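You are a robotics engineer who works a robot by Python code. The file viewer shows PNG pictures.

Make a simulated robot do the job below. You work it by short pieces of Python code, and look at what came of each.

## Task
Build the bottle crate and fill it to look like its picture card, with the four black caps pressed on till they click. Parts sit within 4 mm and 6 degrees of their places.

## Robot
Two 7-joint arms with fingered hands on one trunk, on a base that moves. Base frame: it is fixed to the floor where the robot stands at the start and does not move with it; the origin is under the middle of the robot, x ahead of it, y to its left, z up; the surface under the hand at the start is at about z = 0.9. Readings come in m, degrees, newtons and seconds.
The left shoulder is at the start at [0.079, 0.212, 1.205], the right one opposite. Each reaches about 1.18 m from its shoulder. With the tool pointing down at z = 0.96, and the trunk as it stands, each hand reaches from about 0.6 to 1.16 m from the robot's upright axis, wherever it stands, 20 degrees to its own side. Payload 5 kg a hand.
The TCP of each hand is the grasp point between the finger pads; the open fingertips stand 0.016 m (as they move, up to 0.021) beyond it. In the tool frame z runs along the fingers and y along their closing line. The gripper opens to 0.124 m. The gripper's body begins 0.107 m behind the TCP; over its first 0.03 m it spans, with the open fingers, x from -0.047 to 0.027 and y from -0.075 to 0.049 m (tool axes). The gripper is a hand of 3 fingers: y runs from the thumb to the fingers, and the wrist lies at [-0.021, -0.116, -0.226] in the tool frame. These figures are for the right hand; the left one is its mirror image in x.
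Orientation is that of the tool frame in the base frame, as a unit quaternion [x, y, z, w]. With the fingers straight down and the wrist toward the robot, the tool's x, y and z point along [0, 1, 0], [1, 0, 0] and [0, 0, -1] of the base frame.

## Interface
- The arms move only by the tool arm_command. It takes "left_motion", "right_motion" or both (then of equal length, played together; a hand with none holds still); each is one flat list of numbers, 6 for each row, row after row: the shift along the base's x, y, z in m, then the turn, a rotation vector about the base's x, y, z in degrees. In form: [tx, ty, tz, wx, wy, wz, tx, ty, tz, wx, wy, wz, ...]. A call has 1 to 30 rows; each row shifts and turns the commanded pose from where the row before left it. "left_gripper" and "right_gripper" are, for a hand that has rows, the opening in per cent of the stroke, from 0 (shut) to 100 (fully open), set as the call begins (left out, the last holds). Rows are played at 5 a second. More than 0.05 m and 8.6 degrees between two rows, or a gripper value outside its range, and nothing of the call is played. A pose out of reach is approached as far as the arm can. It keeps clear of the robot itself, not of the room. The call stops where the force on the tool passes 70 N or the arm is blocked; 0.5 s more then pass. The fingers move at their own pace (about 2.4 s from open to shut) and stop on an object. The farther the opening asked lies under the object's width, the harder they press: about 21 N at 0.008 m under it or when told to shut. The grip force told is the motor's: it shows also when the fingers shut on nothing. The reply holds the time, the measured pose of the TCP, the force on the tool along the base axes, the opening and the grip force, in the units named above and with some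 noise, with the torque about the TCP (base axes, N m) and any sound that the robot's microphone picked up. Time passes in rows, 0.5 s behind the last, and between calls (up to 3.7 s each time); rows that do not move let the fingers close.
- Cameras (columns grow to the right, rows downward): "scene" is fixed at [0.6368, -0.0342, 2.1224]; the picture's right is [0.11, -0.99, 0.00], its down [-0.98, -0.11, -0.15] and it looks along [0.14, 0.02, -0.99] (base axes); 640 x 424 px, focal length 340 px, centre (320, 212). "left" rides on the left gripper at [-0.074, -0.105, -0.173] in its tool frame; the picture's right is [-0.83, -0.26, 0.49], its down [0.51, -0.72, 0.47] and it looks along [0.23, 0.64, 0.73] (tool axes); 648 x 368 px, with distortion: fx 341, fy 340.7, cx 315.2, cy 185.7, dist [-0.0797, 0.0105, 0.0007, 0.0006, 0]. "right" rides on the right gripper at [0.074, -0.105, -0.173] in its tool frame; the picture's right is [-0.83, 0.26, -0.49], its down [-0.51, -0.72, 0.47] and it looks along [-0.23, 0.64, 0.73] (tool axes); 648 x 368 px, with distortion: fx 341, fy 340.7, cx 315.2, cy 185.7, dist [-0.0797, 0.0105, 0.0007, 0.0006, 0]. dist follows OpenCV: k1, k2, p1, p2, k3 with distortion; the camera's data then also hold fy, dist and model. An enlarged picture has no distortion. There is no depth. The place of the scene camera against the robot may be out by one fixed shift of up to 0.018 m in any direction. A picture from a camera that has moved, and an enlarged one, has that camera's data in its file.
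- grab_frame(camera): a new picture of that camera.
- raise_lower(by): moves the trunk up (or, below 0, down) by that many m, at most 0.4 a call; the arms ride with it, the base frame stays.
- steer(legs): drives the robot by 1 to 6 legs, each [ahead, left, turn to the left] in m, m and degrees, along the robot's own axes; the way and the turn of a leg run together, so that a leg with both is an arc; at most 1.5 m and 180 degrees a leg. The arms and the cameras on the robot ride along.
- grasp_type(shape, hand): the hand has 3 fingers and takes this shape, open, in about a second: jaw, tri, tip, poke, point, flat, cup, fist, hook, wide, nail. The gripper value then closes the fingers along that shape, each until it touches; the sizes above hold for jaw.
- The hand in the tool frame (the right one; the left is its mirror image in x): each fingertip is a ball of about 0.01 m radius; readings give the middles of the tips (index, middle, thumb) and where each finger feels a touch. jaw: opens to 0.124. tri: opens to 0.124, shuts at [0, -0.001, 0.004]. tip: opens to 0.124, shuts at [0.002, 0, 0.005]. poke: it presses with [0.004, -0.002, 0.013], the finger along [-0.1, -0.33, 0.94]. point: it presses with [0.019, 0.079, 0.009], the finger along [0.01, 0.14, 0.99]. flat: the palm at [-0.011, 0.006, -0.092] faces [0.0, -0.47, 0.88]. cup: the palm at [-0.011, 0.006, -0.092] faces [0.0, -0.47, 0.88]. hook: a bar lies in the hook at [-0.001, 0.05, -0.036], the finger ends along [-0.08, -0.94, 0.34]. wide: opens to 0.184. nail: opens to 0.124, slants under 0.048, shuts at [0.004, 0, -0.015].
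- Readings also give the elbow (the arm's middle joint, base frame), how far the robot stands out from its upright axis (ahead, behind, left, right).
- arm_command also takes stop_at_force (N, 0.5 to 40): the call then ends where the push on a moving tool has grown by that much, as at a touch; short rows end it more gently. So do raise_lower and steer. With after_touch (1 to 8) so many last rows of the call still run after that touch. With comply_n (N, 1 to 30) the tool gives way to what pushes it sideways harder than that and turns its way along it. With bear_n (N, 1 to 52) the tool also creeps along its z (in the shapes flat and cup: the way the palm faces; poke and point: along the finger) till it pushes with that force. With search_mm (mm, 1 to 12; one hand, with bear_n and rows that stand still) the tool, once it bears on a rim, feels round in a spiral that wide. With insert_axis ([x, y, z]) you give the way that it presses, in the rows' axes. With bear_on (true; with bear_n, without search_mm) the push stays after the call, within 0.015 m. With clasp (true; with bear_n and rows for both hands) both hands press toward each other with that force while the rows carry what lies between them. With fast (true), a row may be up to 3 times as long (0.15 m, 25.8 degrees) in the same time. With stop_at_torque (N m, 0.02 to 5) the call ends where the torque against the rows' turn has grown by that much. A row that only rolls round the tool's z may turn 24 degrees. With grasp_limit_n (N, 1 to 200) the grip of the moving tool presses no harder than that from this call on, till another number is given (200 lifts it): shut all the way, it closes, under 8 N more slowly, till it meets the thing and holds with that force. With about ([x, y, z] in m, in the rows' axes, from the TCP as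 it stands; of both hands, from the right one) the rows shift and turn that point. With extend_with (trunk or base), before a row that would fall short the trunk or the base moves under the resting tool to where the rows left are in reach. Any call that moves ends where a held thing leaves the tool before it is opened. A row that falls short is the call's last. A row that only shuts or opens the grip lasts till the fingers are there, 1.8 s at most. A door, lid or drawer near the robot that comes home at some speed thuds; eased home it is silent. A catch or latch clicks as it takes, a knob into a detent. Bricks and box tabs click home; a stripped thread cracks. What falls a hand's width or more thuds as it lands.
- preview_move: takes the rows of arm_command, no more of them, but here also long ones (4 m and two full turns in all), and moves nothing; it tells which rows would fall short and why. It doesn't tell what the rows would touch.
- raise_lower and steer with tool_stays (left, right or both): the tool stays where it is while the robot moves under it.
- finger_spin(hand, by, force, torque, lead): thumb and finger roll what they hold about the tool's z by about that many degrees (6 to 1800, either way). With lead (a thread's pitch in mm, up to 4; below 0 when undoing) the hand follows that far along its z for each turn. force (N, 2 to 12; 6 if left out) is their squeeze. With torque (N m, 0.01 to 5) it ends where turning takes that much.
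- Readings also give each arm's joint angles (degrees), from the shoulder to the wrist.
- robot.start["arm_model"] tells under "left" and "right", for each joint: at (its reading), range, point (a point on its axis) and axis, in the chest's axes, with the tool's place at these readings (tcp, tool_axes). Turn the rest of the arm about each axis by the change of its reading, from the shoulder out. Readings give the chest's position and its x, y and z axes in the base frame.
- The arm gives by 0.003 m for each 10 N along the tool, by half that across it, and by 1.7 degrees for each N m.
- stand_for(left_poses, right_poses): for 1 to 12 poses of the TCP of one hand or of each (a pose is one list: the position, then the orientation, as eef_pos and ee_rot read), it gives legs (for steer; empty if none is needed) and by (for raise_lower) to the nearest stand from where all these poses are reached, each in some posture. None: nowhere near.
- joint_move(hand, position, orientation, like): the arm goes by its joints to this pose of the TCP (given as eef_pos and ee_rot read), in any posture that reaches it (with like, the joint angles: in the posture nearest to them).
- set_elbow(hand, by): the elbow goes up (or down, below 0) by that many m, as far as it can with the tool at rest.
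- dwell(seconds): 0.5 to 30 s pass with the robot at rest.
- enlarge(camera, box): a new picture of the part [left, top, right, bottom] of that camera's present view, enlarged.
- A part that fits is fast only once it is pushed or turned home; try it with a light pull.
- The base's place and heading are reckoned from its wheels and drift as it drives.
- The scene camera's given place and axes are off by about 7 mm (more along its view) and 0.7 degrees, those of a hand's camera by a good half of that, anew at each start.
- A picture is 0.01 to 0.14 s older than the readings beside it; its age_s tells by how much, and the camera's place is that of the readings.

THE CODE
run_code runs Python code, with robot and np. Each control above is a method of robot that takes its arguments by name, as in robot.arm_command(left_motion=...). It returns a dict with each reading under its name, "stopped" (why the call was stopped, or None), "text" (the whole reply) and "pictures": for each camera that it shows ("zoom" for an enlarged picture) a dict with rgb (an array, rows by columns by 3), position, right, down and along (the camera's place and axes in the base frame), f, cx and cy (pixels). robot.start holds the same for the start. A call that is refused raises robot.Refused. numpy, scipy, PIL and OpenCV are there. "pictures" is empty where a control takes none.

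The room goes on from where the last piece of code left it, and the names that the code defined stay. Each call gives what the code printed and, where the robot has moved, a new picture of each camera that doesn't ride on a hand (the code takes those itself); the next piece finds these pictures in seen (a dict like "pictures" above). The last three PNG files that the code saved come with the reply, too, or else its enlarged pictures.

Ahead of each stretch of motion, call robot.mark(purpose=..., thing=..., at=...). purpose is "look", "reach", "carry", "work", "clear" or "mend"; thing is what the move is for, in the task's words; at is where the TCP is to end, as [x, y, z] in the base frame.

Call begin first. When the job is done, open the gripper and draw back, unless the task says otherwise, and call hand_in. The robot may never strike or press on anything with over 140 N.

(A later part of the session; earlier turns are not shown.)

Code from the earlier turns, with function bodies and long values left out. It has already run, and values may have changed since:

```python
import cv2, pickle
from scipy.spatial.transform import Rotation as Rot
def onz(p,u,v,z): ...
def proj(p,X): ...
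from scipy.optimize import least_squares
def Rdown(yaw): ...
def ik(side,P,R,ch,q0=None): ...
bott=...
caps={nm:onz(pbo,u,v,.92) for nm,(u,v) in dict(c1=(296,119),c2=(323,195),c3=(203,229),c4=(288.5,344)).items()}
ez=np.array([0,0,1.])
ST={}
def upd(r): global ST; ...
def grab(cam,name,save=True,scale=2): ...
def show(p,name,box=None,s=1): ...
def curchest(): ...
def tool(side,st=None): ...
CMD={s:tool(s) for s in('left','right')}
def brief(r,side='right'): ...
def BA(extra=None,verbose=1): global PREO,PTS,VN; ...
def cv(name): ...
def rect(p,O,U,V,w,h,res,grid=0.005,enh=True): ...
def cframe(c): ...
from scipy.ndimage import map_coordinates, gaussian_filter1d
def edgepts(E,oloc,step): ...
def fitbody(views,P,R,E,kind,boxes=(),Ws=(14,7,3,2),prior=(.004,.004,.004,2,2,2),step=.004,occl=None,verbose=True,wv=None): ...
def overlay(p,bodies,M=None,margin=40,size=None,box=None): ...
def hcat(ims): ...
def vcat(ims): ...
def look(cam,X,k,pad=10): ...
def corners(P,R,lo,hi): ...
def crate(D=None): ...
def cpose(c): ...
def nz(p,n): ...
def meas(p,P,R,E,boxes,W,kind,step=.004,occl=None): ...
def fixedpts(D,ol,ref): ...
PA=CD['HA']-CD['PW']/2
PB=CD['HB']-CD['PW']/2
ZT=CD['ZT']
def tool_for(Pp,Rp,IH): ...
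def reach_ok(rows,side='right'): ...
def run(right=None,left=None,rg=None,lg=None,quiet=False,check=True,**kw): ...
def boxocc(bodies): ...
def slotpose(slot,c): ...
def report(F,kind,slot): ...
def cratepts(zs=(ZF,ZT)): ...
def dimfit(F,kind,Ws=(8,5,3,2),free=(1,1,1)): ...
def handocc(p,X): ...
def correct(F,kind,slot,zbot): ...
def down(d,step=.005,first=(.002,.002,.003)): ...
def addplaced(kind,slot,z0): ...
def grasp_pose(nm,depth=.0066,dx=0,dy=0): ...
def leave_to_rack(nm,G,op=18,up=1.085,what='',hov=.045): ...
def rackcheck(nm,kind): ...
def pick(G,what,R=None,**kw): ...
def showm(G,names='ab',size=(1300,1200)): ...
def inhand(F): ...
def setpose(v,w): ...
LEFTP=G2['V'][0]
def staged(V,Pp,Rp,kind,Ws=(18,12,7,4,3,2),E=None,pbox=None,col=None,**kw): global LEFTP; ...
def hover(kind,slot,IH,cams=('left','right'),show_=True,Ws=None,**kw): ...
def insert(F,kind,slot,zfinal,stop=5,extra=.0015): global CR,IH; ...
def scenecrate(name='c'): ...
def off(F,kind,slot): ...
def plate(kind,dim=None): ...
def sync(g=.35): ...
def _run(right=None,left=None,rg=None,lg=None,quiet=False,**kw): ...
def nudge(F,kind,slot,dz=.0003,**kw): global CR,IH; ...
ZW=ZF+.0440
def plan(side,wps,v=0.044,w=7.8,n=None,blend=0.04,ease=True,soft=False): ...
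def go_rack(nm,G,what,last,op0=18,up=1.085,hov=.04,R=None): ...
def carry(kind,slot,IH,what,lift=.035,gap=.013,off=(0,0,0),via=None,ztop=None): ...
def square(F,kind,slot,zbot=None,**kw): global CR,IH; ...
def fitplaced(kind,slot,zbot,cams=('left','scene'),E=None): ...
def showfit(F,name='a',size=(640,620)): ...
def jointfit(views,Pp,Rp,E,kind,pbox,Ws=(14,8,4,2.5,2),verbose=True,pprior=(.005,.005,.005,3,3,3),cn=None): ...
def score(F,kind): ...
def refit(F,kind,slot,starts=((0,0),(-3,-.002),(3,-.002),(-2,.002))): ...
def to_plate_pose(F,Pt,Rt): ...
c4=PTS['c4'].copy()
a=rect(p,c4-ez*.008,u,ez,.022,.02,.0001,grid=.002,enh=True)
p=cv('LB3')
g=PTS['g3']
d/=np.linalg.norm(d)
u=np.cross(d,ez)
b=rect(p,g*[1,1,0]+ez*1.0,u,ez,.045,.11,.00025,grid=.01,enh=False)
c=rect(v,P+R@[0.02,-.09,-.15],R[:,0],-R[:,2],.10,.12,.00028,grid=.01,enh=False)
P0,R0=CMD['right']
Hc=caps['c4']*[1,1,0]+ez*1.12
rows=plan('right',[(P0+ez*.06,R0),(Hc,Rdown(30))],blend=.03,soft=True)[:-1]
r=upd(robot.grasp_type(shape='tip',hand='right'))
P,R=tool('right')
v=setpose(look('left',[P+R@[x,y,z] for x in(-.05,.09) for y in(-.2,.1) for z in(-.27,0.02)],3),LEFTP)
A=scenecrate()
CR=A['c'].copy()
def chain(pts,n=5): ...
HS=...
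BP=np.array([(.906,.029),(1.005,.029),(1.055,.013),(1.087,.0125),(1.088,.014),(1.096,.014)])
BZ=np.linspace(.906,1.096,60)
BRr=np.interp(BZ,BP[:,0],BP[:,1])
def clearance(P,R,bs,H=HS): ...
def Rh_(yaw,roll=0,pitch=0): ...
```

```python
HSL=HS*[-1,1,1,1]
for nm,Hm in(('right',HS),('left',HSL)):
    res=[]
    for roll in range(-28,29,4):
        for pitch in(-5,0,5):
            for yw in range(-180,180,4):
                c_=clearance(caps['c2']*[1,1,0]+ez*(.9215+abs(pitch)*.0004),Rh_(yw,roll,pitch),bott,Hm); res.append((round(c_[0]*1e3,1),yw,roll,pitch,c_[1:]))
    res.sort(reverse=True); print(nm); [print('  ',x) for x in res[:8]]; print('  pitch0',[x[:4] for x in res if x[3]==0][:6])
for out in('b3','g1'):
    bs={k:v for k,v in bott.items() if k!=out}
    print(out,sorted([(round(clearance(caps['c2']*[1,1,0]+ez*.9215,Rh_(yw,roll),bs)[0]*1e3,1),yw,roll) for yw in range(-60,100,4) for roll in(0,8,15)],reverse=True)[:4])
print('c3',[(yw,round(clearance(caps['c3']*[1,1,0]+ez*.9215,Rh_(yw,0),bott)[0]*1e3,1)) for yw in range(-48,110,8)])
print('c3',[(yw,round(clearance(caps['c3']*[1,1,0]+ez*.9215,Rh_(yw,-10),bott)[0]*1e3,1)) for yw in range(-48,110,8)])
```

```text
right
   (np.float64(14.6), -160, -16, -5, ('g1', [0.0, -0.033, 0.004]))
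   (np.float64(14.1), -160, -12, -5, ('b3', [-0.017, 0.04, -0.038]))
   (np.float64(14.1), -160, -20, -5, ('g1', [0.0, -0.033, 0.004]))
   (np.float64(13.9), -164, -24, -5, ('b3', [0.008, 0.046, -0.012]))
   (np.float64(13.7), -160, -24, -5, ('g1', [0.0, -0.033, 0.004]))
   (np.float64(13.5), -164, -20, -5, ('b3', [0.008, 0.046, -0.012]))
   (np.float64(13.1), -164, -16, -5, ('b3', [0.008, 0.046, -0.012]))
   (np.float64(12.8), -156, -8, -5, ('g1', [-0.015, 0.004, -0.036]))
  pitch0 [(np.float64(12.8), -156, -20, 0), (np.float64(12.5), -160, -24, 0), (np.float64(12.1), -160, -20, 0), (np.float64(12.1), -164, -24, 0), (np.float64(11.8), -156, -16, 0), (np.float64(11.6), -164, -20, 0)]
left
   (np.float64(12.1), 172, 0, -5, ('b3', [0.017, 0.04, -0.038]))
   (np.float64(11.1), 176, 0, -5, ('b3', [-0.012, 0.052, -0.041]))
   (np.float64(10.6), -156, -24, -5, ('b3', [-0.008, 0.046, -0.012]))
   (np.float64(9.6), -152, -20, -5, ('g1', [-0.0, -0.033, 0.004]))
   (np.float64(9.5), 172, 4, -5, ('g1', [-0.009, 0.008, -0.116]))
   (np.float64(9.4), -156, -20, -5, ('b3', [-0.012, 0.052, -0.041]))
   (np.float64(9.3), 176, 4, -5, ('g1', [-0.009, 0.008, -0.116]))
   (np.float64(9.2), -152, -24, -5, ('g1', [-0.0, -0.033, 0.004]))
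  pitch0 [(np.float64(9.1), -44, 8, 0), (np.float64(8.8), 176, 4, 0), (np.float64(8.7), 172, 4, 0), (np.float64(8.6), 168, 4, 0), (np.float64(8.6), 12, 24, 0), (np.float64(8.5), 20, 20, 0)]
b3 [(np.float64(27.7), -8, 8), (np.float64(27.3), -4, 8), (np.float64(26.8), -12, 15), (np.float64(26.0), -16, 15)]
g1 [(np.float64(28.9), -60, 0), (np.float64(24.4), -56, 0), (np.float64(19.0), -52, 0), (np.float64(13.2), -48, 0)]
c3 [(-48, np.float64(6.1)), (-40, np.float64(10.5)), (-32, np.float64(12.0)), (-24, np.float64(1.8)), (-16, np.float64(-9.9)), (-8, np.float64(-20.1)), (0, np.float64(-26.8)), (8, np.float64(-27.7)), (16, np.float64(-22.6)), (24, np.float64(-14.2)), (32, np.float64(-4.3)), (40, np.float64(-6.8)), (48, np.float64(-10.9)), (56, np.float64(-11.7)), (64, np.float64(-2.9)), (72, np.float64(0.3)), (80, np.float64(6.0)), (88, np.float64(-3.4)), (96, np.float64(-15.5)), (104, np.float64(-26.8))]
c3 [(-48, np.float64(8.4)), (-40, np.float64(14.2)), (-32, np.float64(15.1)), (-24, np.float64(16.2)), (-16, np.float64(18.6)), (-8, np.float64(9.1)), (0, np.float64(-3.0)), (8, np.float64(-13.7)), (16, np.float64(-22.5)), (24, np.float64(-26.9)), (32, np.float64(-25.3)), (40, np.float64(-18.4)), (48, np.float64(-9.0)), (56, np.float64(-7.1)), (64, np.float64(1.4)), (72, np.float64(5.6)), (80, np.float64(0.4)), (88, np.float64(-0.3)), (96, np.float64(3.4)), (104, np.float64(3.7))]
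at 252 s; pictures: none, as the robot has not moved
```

```python
import inspect
print(CMD['right'])
print(caps, bott)
pr=robot.grab_frame(camera='right')
print(pr['text'])
from PIL import Image
Image.fromarray(pr['pictures']['right']['rgb']).resize((1296,736)).save('r.png')
pl=robot.grab_frame(camera='left')
Image.fromarray(pl['pictures']['left']['rgb']).resize((1296,736)).save('l.png')
ps=robot.grab_frame(camera='scene')
Image.fromarray(ps['pictures']['scene']['rgb']).resize((1280,848)).save('s.png')
```

```text
(array([0.7945, 0.1433, 1.12  ]), array([[-0.5  ,  0.866, -0.   ],
       [ 0.866,  0.5  ,  0.   ],
       [ 0.   ,  0.   , -1.   ]]))
{'c1': array([1.0721, 0.1715, 0.9223]), 'c2': array([0.9801, 0.126 , 0.9224]), 'c3': array([0.922 , 0.2643, 0.9223]), 'c4': array([0.7945, 0.1433, 0.9223])} {'b1': array([1.0729, 0.2508, 1.0919]), 'g1': array([0.9882, 0.1889, 1.0918]), 'g2': array([1.07  , 0.0218, 1.0919]), 'b2': array([0.9604, 0.0094, 1.092 ]), 'b3': array([0.8854, 0.1133, 1.092 ]), 'g3': array([0.8121, 0.23  , 1.092 ])}
taken
at 252 s; pictures: r.png, l.png, s.png
```

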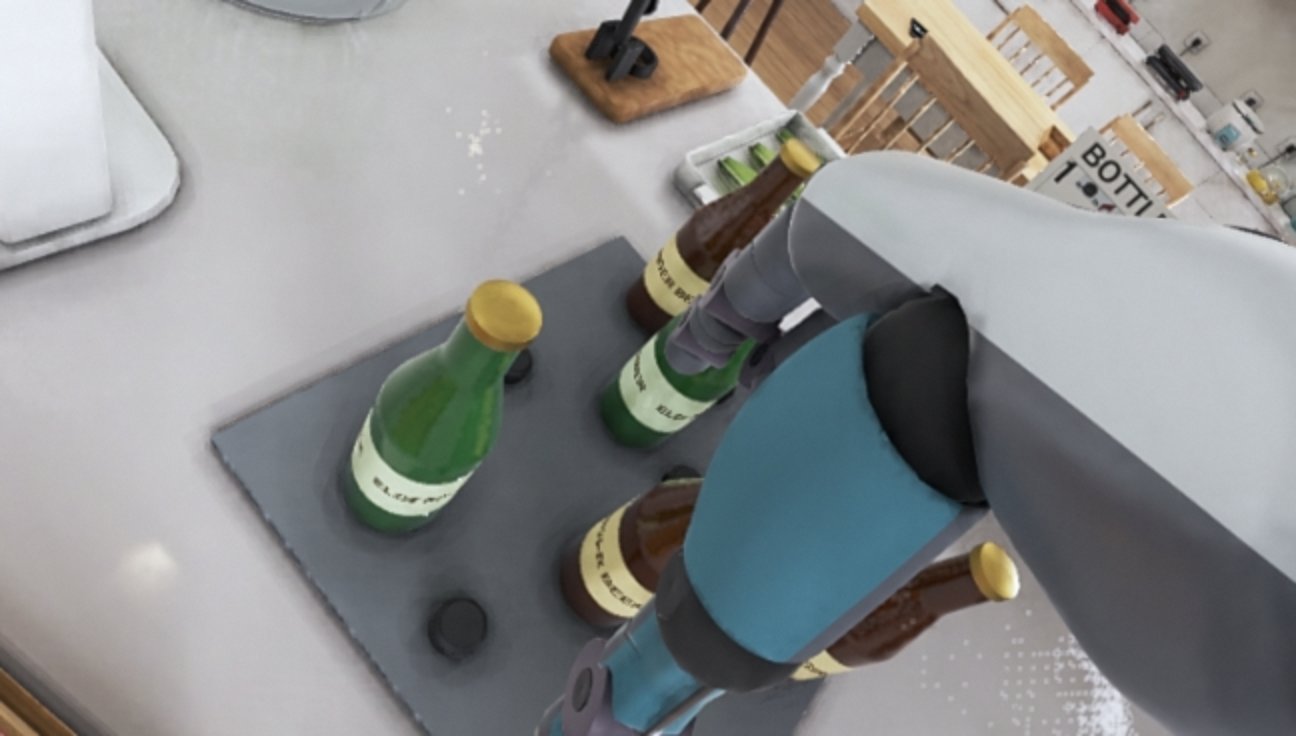

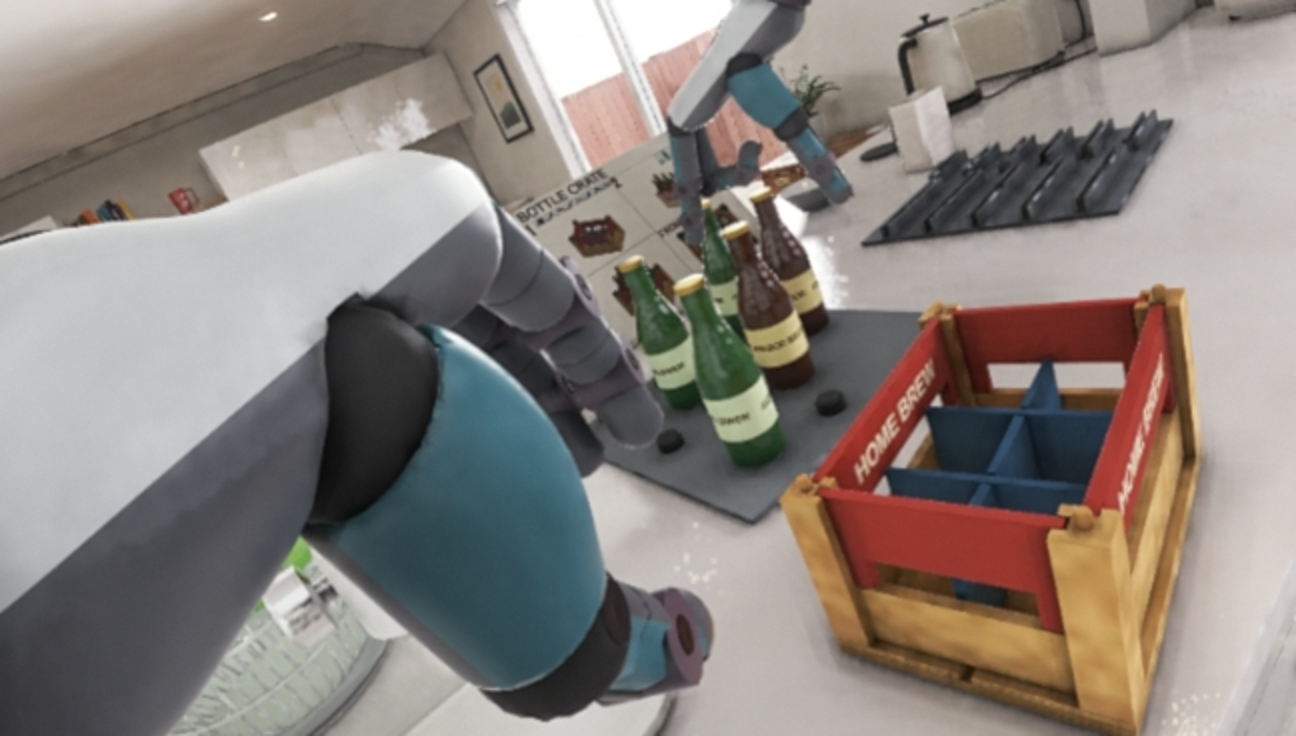

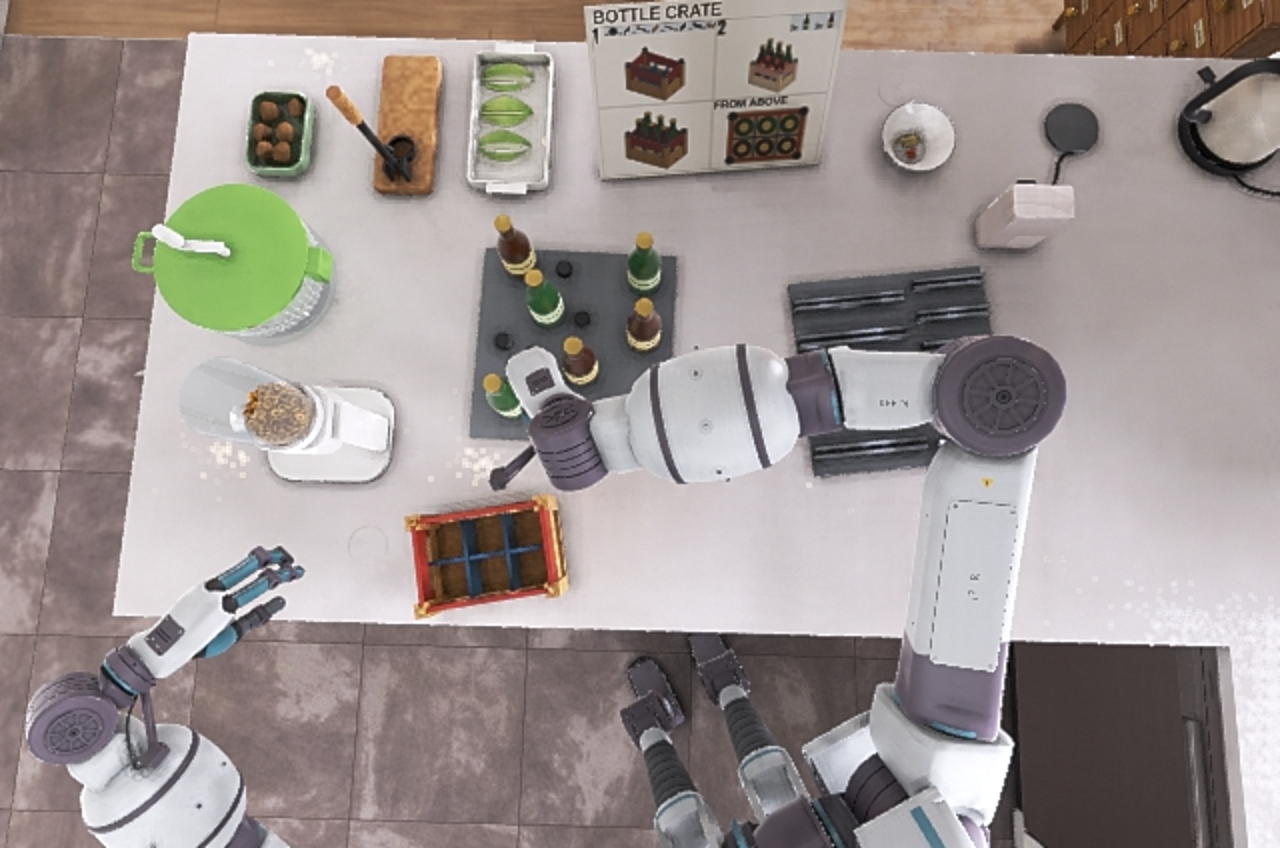

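```python
print(ST['text'] if 'text' in ST else ST)
print(HS.shape); print(np.round(HS,3)[:80])
for yaw in [20,22,24,26,28,30]:
    print(yaw,[ (round(clearance(np.array([*caps['c4'][:2],z]),Rh_(yaw),bott)[0]*1000,1)) for z in [0.9215,0.95,1.0,1.05,1.1]], clearance(np.array([*caps['c4'][:2],0.9215]),Rh_(yaw),bott))
```

```text
t: 252.1
left_eef_pos: [0.4802, 0.4681, 1.1477]
left_ee_rot: [0.834, 0.482, 0.05, 0.263]
left_force: [-0.2, -0.1, 0.0]
left_torque: [-0.01, 0.01, 0.0]
left_width: 0.0506
left_grip_force: 0.1
left_shape: jaw
left_fingertips: [[-0.0085, 0.034, 0.0041], [0.0154, 0.035, 0.0057], [-0.0003, -0.036, 0.0029]]
left_joint angles: [43.1, 50.6, 6.8, 96.3, 111.2, -87.3, -41.1]
left_elbow: [0.0221, 0.388, 1.0562]
right_eef_pos: [0.7941, 0.145, 1.1197]
right_ee_rot: [0.502, 0.865, -0.002, -0.003]
right_force: [-0.9, 0.7, -0.1]
right_torque: [0.02, 0.01, 0.02]
right_width: 0.1186
right_grip_force: 0.1
right_shape: tip
right_fingertips: [[0.0008, 0.0699, 0.0032], [-0.0134, -0.0048, -0.052], [-0.0002, -0.0708, 0.0035]]
right_joint angles: [129.9, 35.5, -111.7, 113.3, -115.8, 70.3, -91.2]
right_elbow: [0.7944, -0.3513, 1.4503]
trunk travel left (down, up): [-0.503, 0.061]
robot x, y, heading: [0.179, -0.2105, 33.7]
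stands out: [0.792, 0.26, 0.708, 0.549]
chest position: [0.2021, -0.1946, 1.3244]
chest axes: [[0.7855, 0.5266, -0.3251], [-0.5568, 0.8306, 0.0], [0.27, 0.181, 0.9457]]
(86, 4)
[[ 0.002  0.033  0.004  0.011]
 [ 0.004  0.036  0.     0.012]
 [ 0.005  0.04  -0.004  0.012]
 [ 0.007  0.043 -0.008  0.013]
 [ 0.008  0.046 -0.012  0.014]
 [ 0.008  0.046 -0.012  0.014]
 [ 0.009  0.048 -0.019  0.014]
 [ 0.01   0.049 -0.027  0.014]
 [ 0.011  0.05  -0.034  0.015]
 [ 0.012  0.052 -0.041  0.015]
 [ 0.012  0.052 -0.041  0.015]
 [ 0.012  0.05  -0.054  0.015]
 [ 0.012  0.048 -0.068  0.014]
 [ 0.012  0.045 -0.082  0.014]
 [ 0.012  0.043 -0.095  0.014]
 [-0.013 -0.005 -0.052  0.011]
 [-0.014 -0.003 -0.048  0.012]
 [-0.014 -0.    -0.044  0.012]
 [-0.014  0.002 -0.04   0.013]
 [-0.015  0.004 -0.036  0.014]
 [-0.015  0.004 -0.036  0.014]
 [-0.016  0.013 -0.036  0.014]
 [-0.016  0.022 -0.037  0.014]
 [-0.016  0.031 -0.038  0.015]
 [-0.017  0.04  -0.038  0.015]
 [-0.017  0.04  -0.038  0.015]
 [-0.017  0.041 -0.052  0.015]
 [-0.016  0.041 -0.066  0.014]
 [-0.016  0.042 -0.081  0.014]
 [-0.016  0.043 -0.095  0.014]
 [ 0.    -0.033  0.004  0.011]
 [ 0.    -0.036 -0.002  0.012]
 [ 0.001 -0.038 -0.008  0.014]
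 [ 0.002 -0.041 -0.015  0.015]
 [ 0.002 -0.044 -0.021  0.016]
 [ 0.002 -0.044 -0.021  0.016]
 [ 0.003 -0.045 -0.031  0.016]
 [ 0.004 -0.046 -0.04   0.016]
 [ 0.005 -0.048 -0.05   0.017]
 [ 0.006 -0.049 -0.06   0.017]
 [ 0.006 -0.049 -0.06   0.017]
 [ 0.007 -0.046 -0.069  0.018]
 [ 0.007 -0.042 -0.078  0.02 ]
 [ 0.008 -0.039 -0.086  0.021]
 [ 0.008 -0.036 -0.095  0.022]
 [ 0.008 -0.036 -0.095  0.022]
 [ 0.008 -0.034 -0.1    0.022]
 [ 0.007 -0.033 -0.105  0.021]
 [ 0.007 -0.032 -0.11   0.02 ]
 [ 0.006 -0.03  -0.115  0.02 ]
 [-0.017  0.035 -0.103  0.015]
 [-0.018  0.021 -0.11   0.016]
 [-0.02   0.008 -0.116  0.018]
 [-0.021 -0.006 -0.123  0.019]
 [-0.022 -0.02  -0.13   0.02 ]
 [-0.022 -0.02  -0.13   0.02 ]
 [-0.023 -0.031 -0.134  0.021]
 [-0.024 -0.042 -0.138  0.022]
 [-0.024 -0.054 -0.141  0.023]
 [-0.025 -0.065 -0.145  0.024]
 [ 0.011  0.035 -0.103  0.015]
 [ 0.01   0.021 -0.11   0.016]
 [ 0.009  0.008 -0.116  0.018]
 [ 0.008 -0.006 -0.123  0.019]
 [ 0.007 -0.02  -0.13   0.02 ]
 [ 0.007 -0.02  -0.13   0.02 ]
 [ 0.005 -0.031 -0.134  0.021]
 [ 0.004 -0.042 -0.138  0.022]
 [ 0.002 -0.054 -0.141  0.023]
 [ 0.    -0.065 -0.145  0.024]
 [-0.018 -0.078 -0.168  0.038]
 [-0.019 -0.088 -0.182  0.042]
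 [-0.02  -0.097 -0.197  0.046]
 [-0.02  -0.107 -0.212  0.051]
 [-0.021 -0.116 -0.226  0.055]
 [-0.021 -0.116 -0.226  0.055]
 [-0.023 -0.127 -0.244  0.056]
 [-0.026 -0.138 -0.263  0.057]
 [-0.028 -0.149 -0.282  0.059]
 [-0.03  -0.16  -0.3    0.06 ]]
20 [np.float64(11.0), np.float64(11.0), np.float64(19.9), np.float64(26.0), np.float64(41.7)] (np.float64(0.010953574269330467), 'b3', [-0.016, 0.042, -0.081])
22 [np.float64(11.8), np.float64(11.8), np.float64(20.6), np.float64(26.8), np.float64(40.2)] (np.float64(0.011763316365307735), 'b3', [-0.017, 0.041, -0.052])
24 [np.float64(12.6), np.float64(12.6), np.float64(21.3), np.float64(27.6), np.float64(38.7)] (np.float64(0.012589453651975328), 'b3', [-0.017, 0.04, -0.038])
26 [np.float64(13.5), np.float64(13.5), np.float64(20.5), np.float64(28.5), np.float64(37.2)] (np.float64(0.01347068321280858), 'b3', [-0.017, 0.04, -0.038])
28 [np.float64(12.4), np.float64(12.4), np.float64(18.9), np.float64(27.4), np.float64(35.7)] (np.float64(0.012432822088644917), 'g3', [0.012, 0.052, -0.041])
30 [np.float64(10.7), np.float64(10.7), np.float64(17.5), np.float64(25.7), np.float64(34.3)] (np.float64(0.010670031983596423), 'g3', [0.012, 0.052, -0.041])
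at 252 s; pictures: none, as the robot has not moved
```

```python
c=caps['c4']
robot.mark(purpose='reach',thing='black cap',at=[float(c[0]),float(c[1]),0.9215])
rows=plan('right',[(np.array([c[0],c[1],0.955]),Rdown(26))],v=0.022,soft=True)
print(len(rows))
r=run(rows,rg=38)
print(r['right_fingertips'])
def circ(C,r,z=None,n=48):
    a=np.linspace(0,2*np.pi,n); return np.c_[C[0]+r*np.cos(a),C[1]+r*np.sin(a),np.full(n,C[2] if z is None else z)]
def box3(C,h,z0,z1): return [[C[0]+a*h,C[1]+b*h,z] for a in(-1,1) for b in(-1,1) for z in(z0,z1)]
vr=look('right',box3(c,.035,.906,.96),3)
vl=look('left',box3(c,.04,.906,.98),6)
```

```text
12
right t 254.7 pos [0.7955 0.1443 0.9539] err mm [ 1.   1.  -1.1] roterr [-0.01  0.41 -0.27] F [-0.4, -0.2, 0.8] T [-0.03, 0.0, -0.04] w 0.0468 g 0.0 stopped None ["right joints allow a turn about the tool's z of: [280.0, -50.0]"]
[[0.0005, 0.0328, 0.0045], [-0.0128, -0.0047, -0.0578], [0.0, -0.035, 0.0033]]
at 255 s; pictures: scene, 1107_zoom.png, 1109_zoom.png, 1110_zoom.png
```

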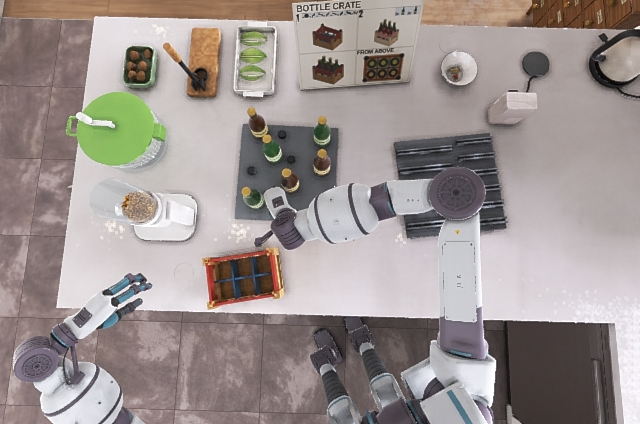

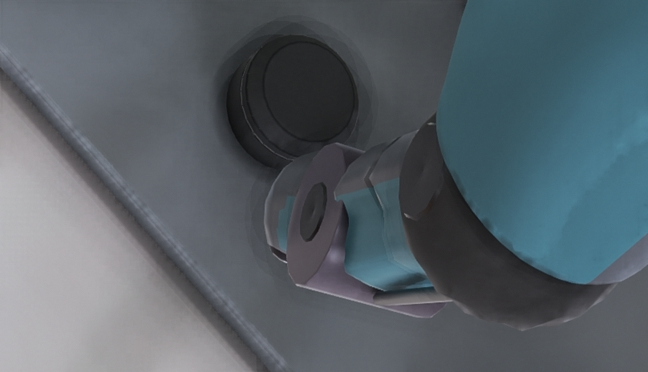

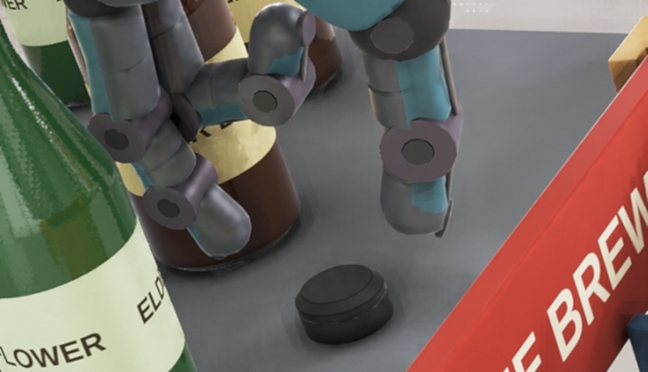

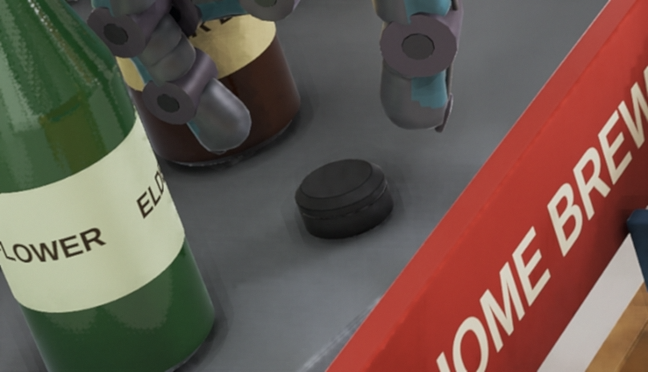

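```python
def drawpts(v,sets,gam=0.6,s=1):
    im=(255*(v['rgb']/255.)**gam).astype(np.uint8)
    if s!=1: im=cv2.resize(im,None,fx=s,fy=s,interpolation=cv2.INTER_CUBIC)
    for X,col in sets:
        for u in proj(v,np.array(X))*s:
            cv2.circle(im,(int(round((u[0]-.5)*8)),int(round((u[1]-.5)*8))),8,col,-1,cv2.LINE_AA,3)
    return im
def capsets(C,R=np.eye(3)):
    # C: centre of the top face
    o=np.zeros(3)
    return [(circ(o,.012,0)@R.T+C,(255,0,0)),(circ(o,.015,-.0035)@R.T+C,(0,255,0)),(circ(o,.015,-.0163)@R.T+C,(0,128,255))]
def crop(im,v,C,h,s=1):
    u=proj(v,np.array([C]))[0]*s; x,y=int(u[0]),int(u[1]); return im[max(0,y-h):y+h,max(0,x-h):x+h]
P,R=tool('right')
tips=np.array(ST['right_fingertips'])@R.T+P
vl2=setpose(vl,LEFTP)
ims=[crop(drawpts(v,capsets(c)+[(tips,(255,255,0))],s=2),v,c,300,2) for v in (vr,vl2)]
show(hcat(ims),'a')
print(vr['rgb'].shape,vl['rgb'].shape)
```

```text
(561, 652, 3) (477, 648, 3)
at 255 s; pictures: a.png
```

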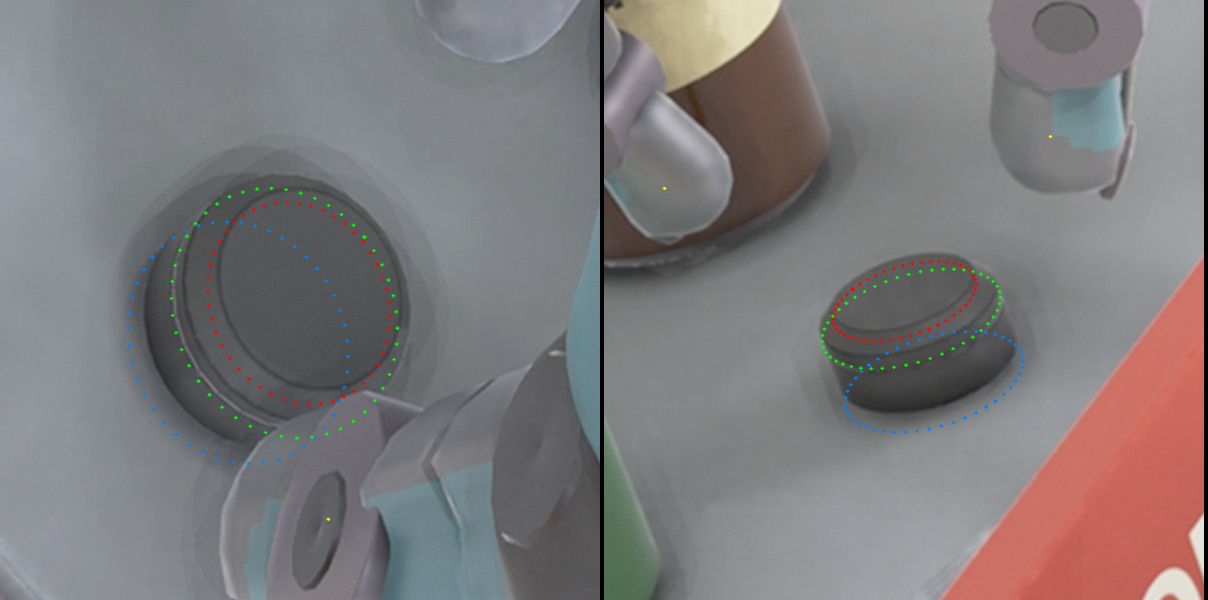

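```python
from scipy.ndimage import map_coordinates, gaussian_filter
from scipy.optimize import minimize
def offs(v,C,px,h=300,s=2):
    u=proj(v,np.array([C]))[0]*s; return (np.array([int(u[0])-h,int(u[1])-h])+px)/s
ur=offs(vr,c,np.array([311,288])); ul=offs(vl2,c,np.array([298,292]))
print(ur,ul)
for z in [0.920,0.921,0.922,0.923,0.924]:
    print(z,onz(vr,*ur,z),onz(vl2,*ul,z))
vr6=look('right',box3(c,.02,.906,.925),6,pad=4)
show(hcat([rect(vr6,np.array([c[0],c[1],0.9235]),np.array([0,-1,0.]),np.array([1,0,0.]),.025,.025,.00008)]),'a')
```

```text
[311.5 279.5] [336.5 284. ]
0.92 [0.7981 0.1434 0.92  ] [0.8002 0.1387 0.92  ]
0.921 [0.7975 0.1435 0.921 ] [0.7988 0.1399 0.921 ]
0.922 [0.7969 0.1436 0.922 ] [0.7973 0.141  0.922 ]
0.923 [0.7962 0.1437 0.923 ] [0.7958 0.1421 0.923 ]
0.924 [0.7956 0.1438 0.924 ] [0.7944 0.1432 0.924 ]
at 255 s; pictures: a.png
```

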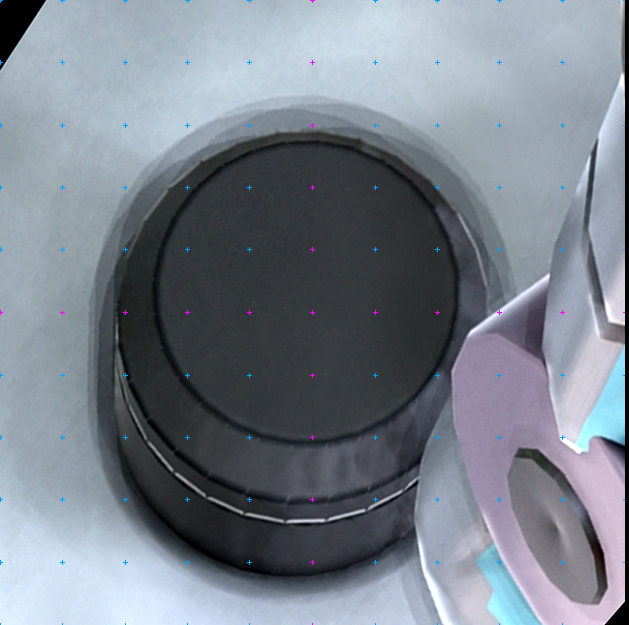

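```python
P,R=CMD['right']
rows=np.zeros((7,6)); rows[:,2]=-np.array([.005,.005,.005,.005,.005,.005,.0032]); rows[:3,1]=-0.0002
r=run(rows,stop_at_force=3)
r=run(np.zeros((2,6)),rg=16,grasp_limit_n=200)
print(r['right_fingertips']); print([l for l in r['text'].split('\n') if 'touch' in l or 'feel' in l])
vl=look('left',box3(c,.03,.906,.95),6); vr=look('right',box3(c,.03,.906,.93),4)
show(hcat([drawpts(vl,[],s=1),drawpts(vr,[],s=1)]),'a')
```

```text
right t 256.8 pos [0.7945 0.1436 0.9244] err mm [-0.   0.9  0.5] roterr [ 0.09  0.35 -0.17] F [0.3, -0.6, 0.9] T [-0.02, -0.02, 0.04] w 0.0478 g 0.1 stopped stopped in row 7 (right hand): the force on the tool changed by as much as was asked; the commanded pose now lies on the row's line, as far along as the tool got ["right joints allow a turn about the tool's z of: [290.0, -60.0]", "stopped in row 7 (right hand): the force on the tool changed by as much as was asked; the commanded pose now lies on the row's line, as far along as the tool got"]
right t 258.4 pos [0.7944 0.1426 0.9252] err mm [-0.1 -0.1  1.3] roterr [ 0.05  0.51 -0.17] F [-0.2, -0.8, 1.1] T [-0.04, 0.02, 0.0] w 0.0275 g 20.4 stopped None ["right joints allow a turn about the tool's z of: [290.0, -60.0]"]
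[[0.0029, 0.0216, 0.004], [-0.0131, -0.0057, -0.0663], [-0.0002, -0.0223, 0.0035]]
['right_touch: [[0.0019, 0.0147, 0.005], -, [0.0008, -0.0138, 0.005]]']
at 258 s; pictures: scene, a.png
```

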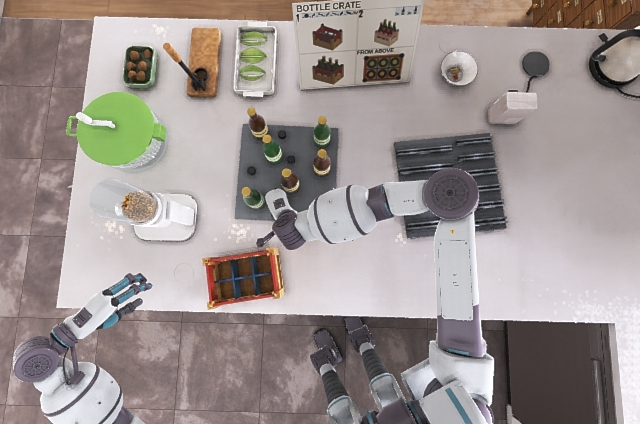

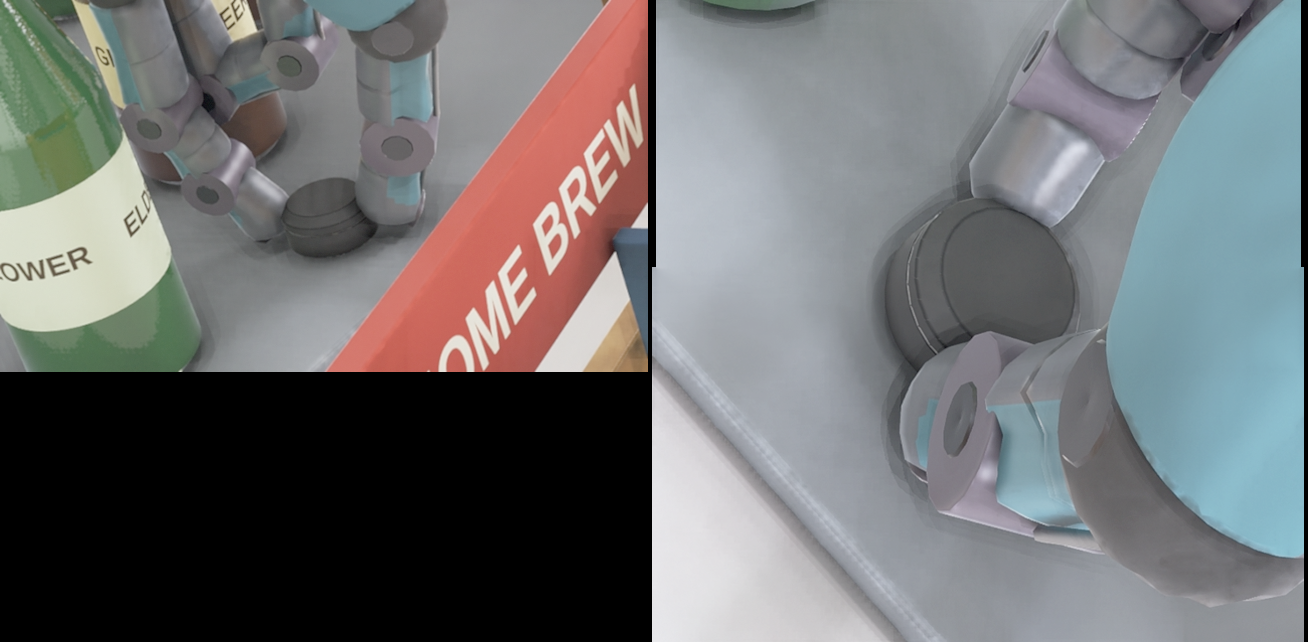

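```python
O,ex,ey=cframe(CR)
def peg(a,b):
    O,ex,ey=cframe(CR); p=O+a*PA*ex+b*PB*ey; return np.array([p[0],p[1],ZT])
pg=peg(1,-1); print(pg)
P0,R0=CMD['right']
GRAB_Z=0.9245   # TCP height with the cap standing on the mat (mat 0.908)
robot.mark(purpose='carry',thing='black cap',at=[float(pg[0]),float(pg[1]),ZT+0.0165])
hv=np.array([pg[0],pg[1],ZT+0.0165+0.008+0.018])
rows=plan('right',[(P0+[-.004,0,.06],R0),(np.array([0.76,0.142,1.085]),R0),(np.array([0.67,0.141,1.09]),Rdown(26)),(hv,Rdown(26))],v=0.04,soft=True)
print(len(rows))
r=run(rows)
print([l for l in r['text'].split('\n') if 'touch' in l])
P,R=tool('right')
vl=look('left',box3(pg,.03,ZT-.02,ZT+.06),6); vr=look('right',box3(pg,.025,ZT-.01,ZT+.045),4)
show(hcat([drawpts(vl,[],s=1),drawpts(vr,[],s=1)]),'a')
```

```text
[0.6386 0.1409 1.0277]
11
right t 261.1 pos [0.6369 0.144  1.071 ] err mm [-1.7  3.1  0.8] roterr [ 0.18  0.29 -0.17] F [0.3, 0.2, 0.1] T [0.01, 0.03, -0.02] w 0.0261 g 17.2 stopped None ["right joints allow a turn about the tool's z of: [280.0, -80.0]"]
['right_touch: [[0.0017, 0.0146, 0.005], -, [0.0003, -0.0152, 0.0063]]']
at 261 s; pictures: scene, a.png
```

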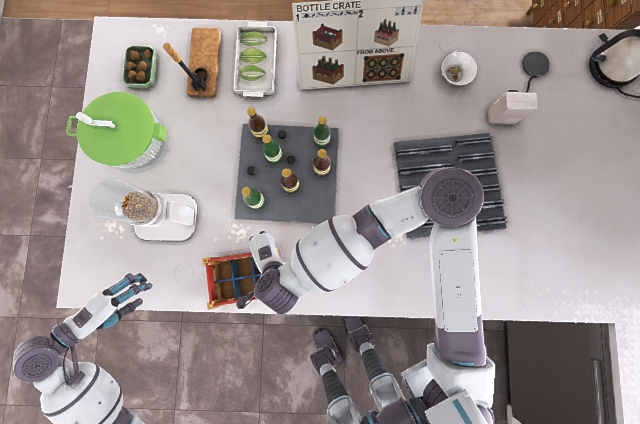

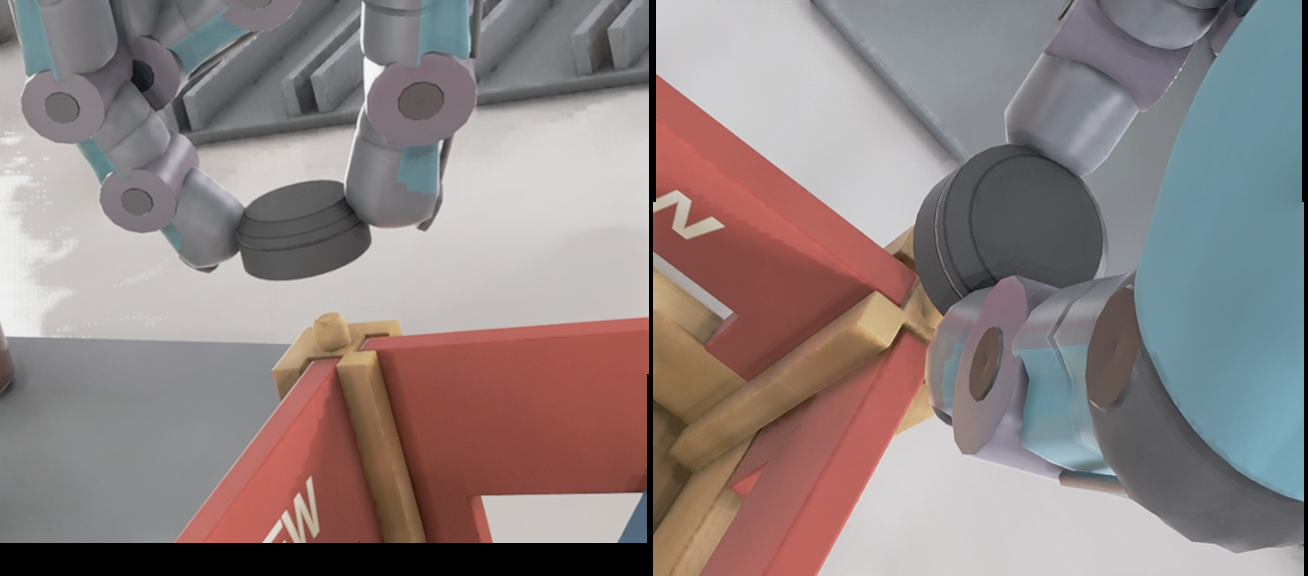

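```python
CG=dict(rt=.012,r1=.0150,h1=.0040,rb=.0145,H=.016)
def capcircles(G): return [('top',G['rt'],0.),('rim',G['r1'],-G['h1']),('bot',G['rb'],-G['H'])]
def capmeas(v,C,Rc,G,W):
    out=[]; im=v['rgb'].astype(np.float32).mean(2); im=255*(im/255)**.6; h,w=im.shape
    ol=Rc.T@(v['position']-C); az=np.arctan2(ol[1],ol[0]); el=np.arctan2(ol[2],np.hypot(*ol[:2]))
    for nm,r_,z in capcircles(G):
        if nm=='top': a=az+np.radians(np.linspace(-180,180,48,endpoint=False))
        elif nm=='rim': a=az+np.radians(np.linspace(-70,70,20))
        else: a=az+np.radians(np.linspace(-75,75,24))
        L=np.c_[np.cos(a),np.sin(a),0*a]; X=(L*r_+[0,0,z])@Rc.T+C; T=np.c_[-np.sin(a),np.cos(a),0*a]@Rc.T
        uv=proj(v,X); t=proj(v,X+T*1e-4)-uv; t/=np.linalg.norm(t,axis=1)[:,None]; n=np.c_[-t[:,1],t[:,0]]
        n*=np.sign(np.sum((proj(v,X+L@Rc.T*1e-4)-uv)*n,1))[:,None]
        pxmm=v['f']/np.linalg.norm(v['position']-C)/1e3; Wp=max(2,W*pxmm)
        s=np.arange(-Wp-8,Wp+8.01,.5)
        pts=[uv[:,None]+n[:,None]*s[None,:,None]+t[:,None]*q for q in(-3,-1.5,0,1.5,3)]
        prof=np.mean([map_coordinates(im,[p[...,1]-.5,p[...,0]-.5],order=1,mode='nearest') for p in pts],0)
        g1=gaussian_filter1d(prof,2,axis=1,order=1); g2=gaussian_filter1d(prof,2.5,axis=1,order=2)
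        for k in range(len(a)):
            back=abs(((a[k]-az+np.pi)%(2*np.pi))-np.pi)>np.radians(110)
            sil=(nm=='bot') or (nm=='top' and back and el<np.radians(40))
            sc=(g1[k] if sil else g2[k]*12).copy()
            if not sil: sc[np.maximum(prof[k],np.maximum(np.roll(prof[k],8),np.roll(prof[k],-8)))>125]=0
            else: sc[np.roll(prof[k],8)>125]=0
            sc[np.abs(s)>Wp]=0; j=(sc*np.exp(-.5*(s/Wp)**2)).argmax()
            if sc[j]>.8 and abs(s[j])<Wp-.4 and 10<uv[k,0]<w-10 and 10<uv[k,1]<h-10: out.append((nm,a[k],uv[k]+n[k]*s[j],n[k],pxmm))
    return out
def capfit(V,C0,G=None,geo=False,Ws=(2.5,1.5,.9,.6),R0=np.eye(3),tp=4):
    G=dict(CG if G is None else G); ks=list(G); x=np.zeros(5+(len(ks) if geo else 0))
    pr=np.r_[[.004]*3,np.radians([tp,tp]),[.002]*(len(x)-5)]
    def un(x): return C0+x[:3],Rot.from_rotvec([x[3],x[4],0]).as_matrix()@R0,{k:G[k]+(x[5+i] if geo else 0) for i,k in enumerate(ks)}
    for W in Ws:
        C,Rc,g=un(x); M=[capmeas(v,C,Rc,g,W) for v in V]
        def f(x,det=False):
            C,Rc,g=un(x); cc={n:(r_,z) for n,r_,z in capcircles(g)}; o=[]
            for v,m in zip(V,M):
                if not m: o.append(np.zeros(0)); continue
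                X=np.array([[cc[e[0]][0]*np.cos(e[1]),cc[e[0]][0]*np.sin(e[1]),cc[e[0]][1]] for e in m])@Rc.T+C
                o.append(np.sum((proj(v,X)-np.array([e[2] for e in m]))*np.array([e[3] for e in m]),1)/m[0][4])
            return o if det else np.concatenate(o+[x/pr*.15])
        x=least_squares(f,x,x_scale=1e-3,loss='cauchy',f_scale=max(.12,W/4)).x
    C,Rc,g=un(x); print(' cap',(C*1e3).round(1),'tilt',np.degrees(Rot.from_matrix(Rc).as_rotvec()).round(1),[(len(e),round(float(np.median(np.abs(e))),2)) for e in f(x,True) if len(e)],{k:round(q*1e3,1) for k,q in g.items()} if geo else '')
    return C,Rc,g,M
def capshow(V,C,Rc,g,M=None,extra=[],name='a',hh=.03):
    ims=[]
    for i,v in enumerate(V):
        S=[(circ(np.zeros(3),r_,z)@Rc.T+C,col) for (n,r_,z),col in zip(capcircles(g),[(255,0,0),(0,255,0),(0,128,255)])]+extra
        pxm=v['f']/np.linalg.norm(v['position']-C); s=max(1,int(round(330/(hh*pxm))))
        im=drawpts(v,S,s=s)
        if M:
            for e in M[i]: cv2.circle(im,(int(e[2][0]*s),int(e[2][1]*s)),1,(255,255,0),-1)
        ims.append(crop(im,v,C-[0,0,.018],min(480,int(hh*pxm*s*1.15)),s))
    show(hcat(ims),name)
def regviews(pg,C,cams=('left','right')):
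    global LEFTP
    V=[look(cm,cratepts()+box3(C,.02,C[2]-.02,C[2]+.004),{'left':5,'right':4,'scene':6}[cm]) for cm in cams]
    V=[setpose(v,LEFTP) if v['cam']=='left' else v for v in V]
    A=jointfit(V,np.zeros(3),np.eye(3),None,None,[],Ws=(16,9,4,2.5,2))
    for v in A['V']:
        if v['cam']=='left': LEFTP=v
    return A
P,R=tool('right'); C0=P+R@np.array([.001,0,.001])
A=regviews(pg,C0)
print([v['rgb'].shape for v in A['V']])
CRn=A['c']; O_,ex_,ey_=cframe(CRn); pgn=O_+PA*ex_-PB*ey_; pgn[2]=ZT; print(pgn)
C,Rc,g,M=capfit(A['V'],C0,geo=True,Ws=(3,2,1.5,.9,.6))
capshow(A['V'],C,Rc,g,M,extra=[(circ(pgn,.00425,ZT,20),(255,0,255)),(circ(pgn,.003,ZT+.008,20),(255,0,255))])
print('cap-peg',((C-pgn)*1e3).round(1),'in hand',(R.T@(C-P)*1e3).round(1))
```

```text
crate [ 0.5439  0.2223 15.42  ] d [-0.01  0.07] -0.04  body d [ 0. -0. -0.] [ 0.  0. -0.]
   left [ 0.2  0.1 -0.2] [ 0.    0.02 -0.04] [('crate', 488, 0.38)]
   right [-0.7 -0.4 -1.8] [ 0.05 -0.05  0.15] [('crate', 214, 0.4)]
[(1275, 1168, 3), (1257, 1496, 3)]
[0.6385 0.1409 1.0277]
 cap [ 637.2  143.8 1070.2] tilt [ 2.9 -4.7  0. ] [(75, 0.12), (56, 0.09)] {'rt': np.float64(11.7), 'r1': np.float64(15.1), 'h1': np.float64(6.0), 'rb': np.float64(14.9), 'H': np.float64(14.5)}
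cap-peg [-1.3  2.9 42.5] in hand [-0.3  0.2  0.8]
at 261 s; pictures: a.png
```

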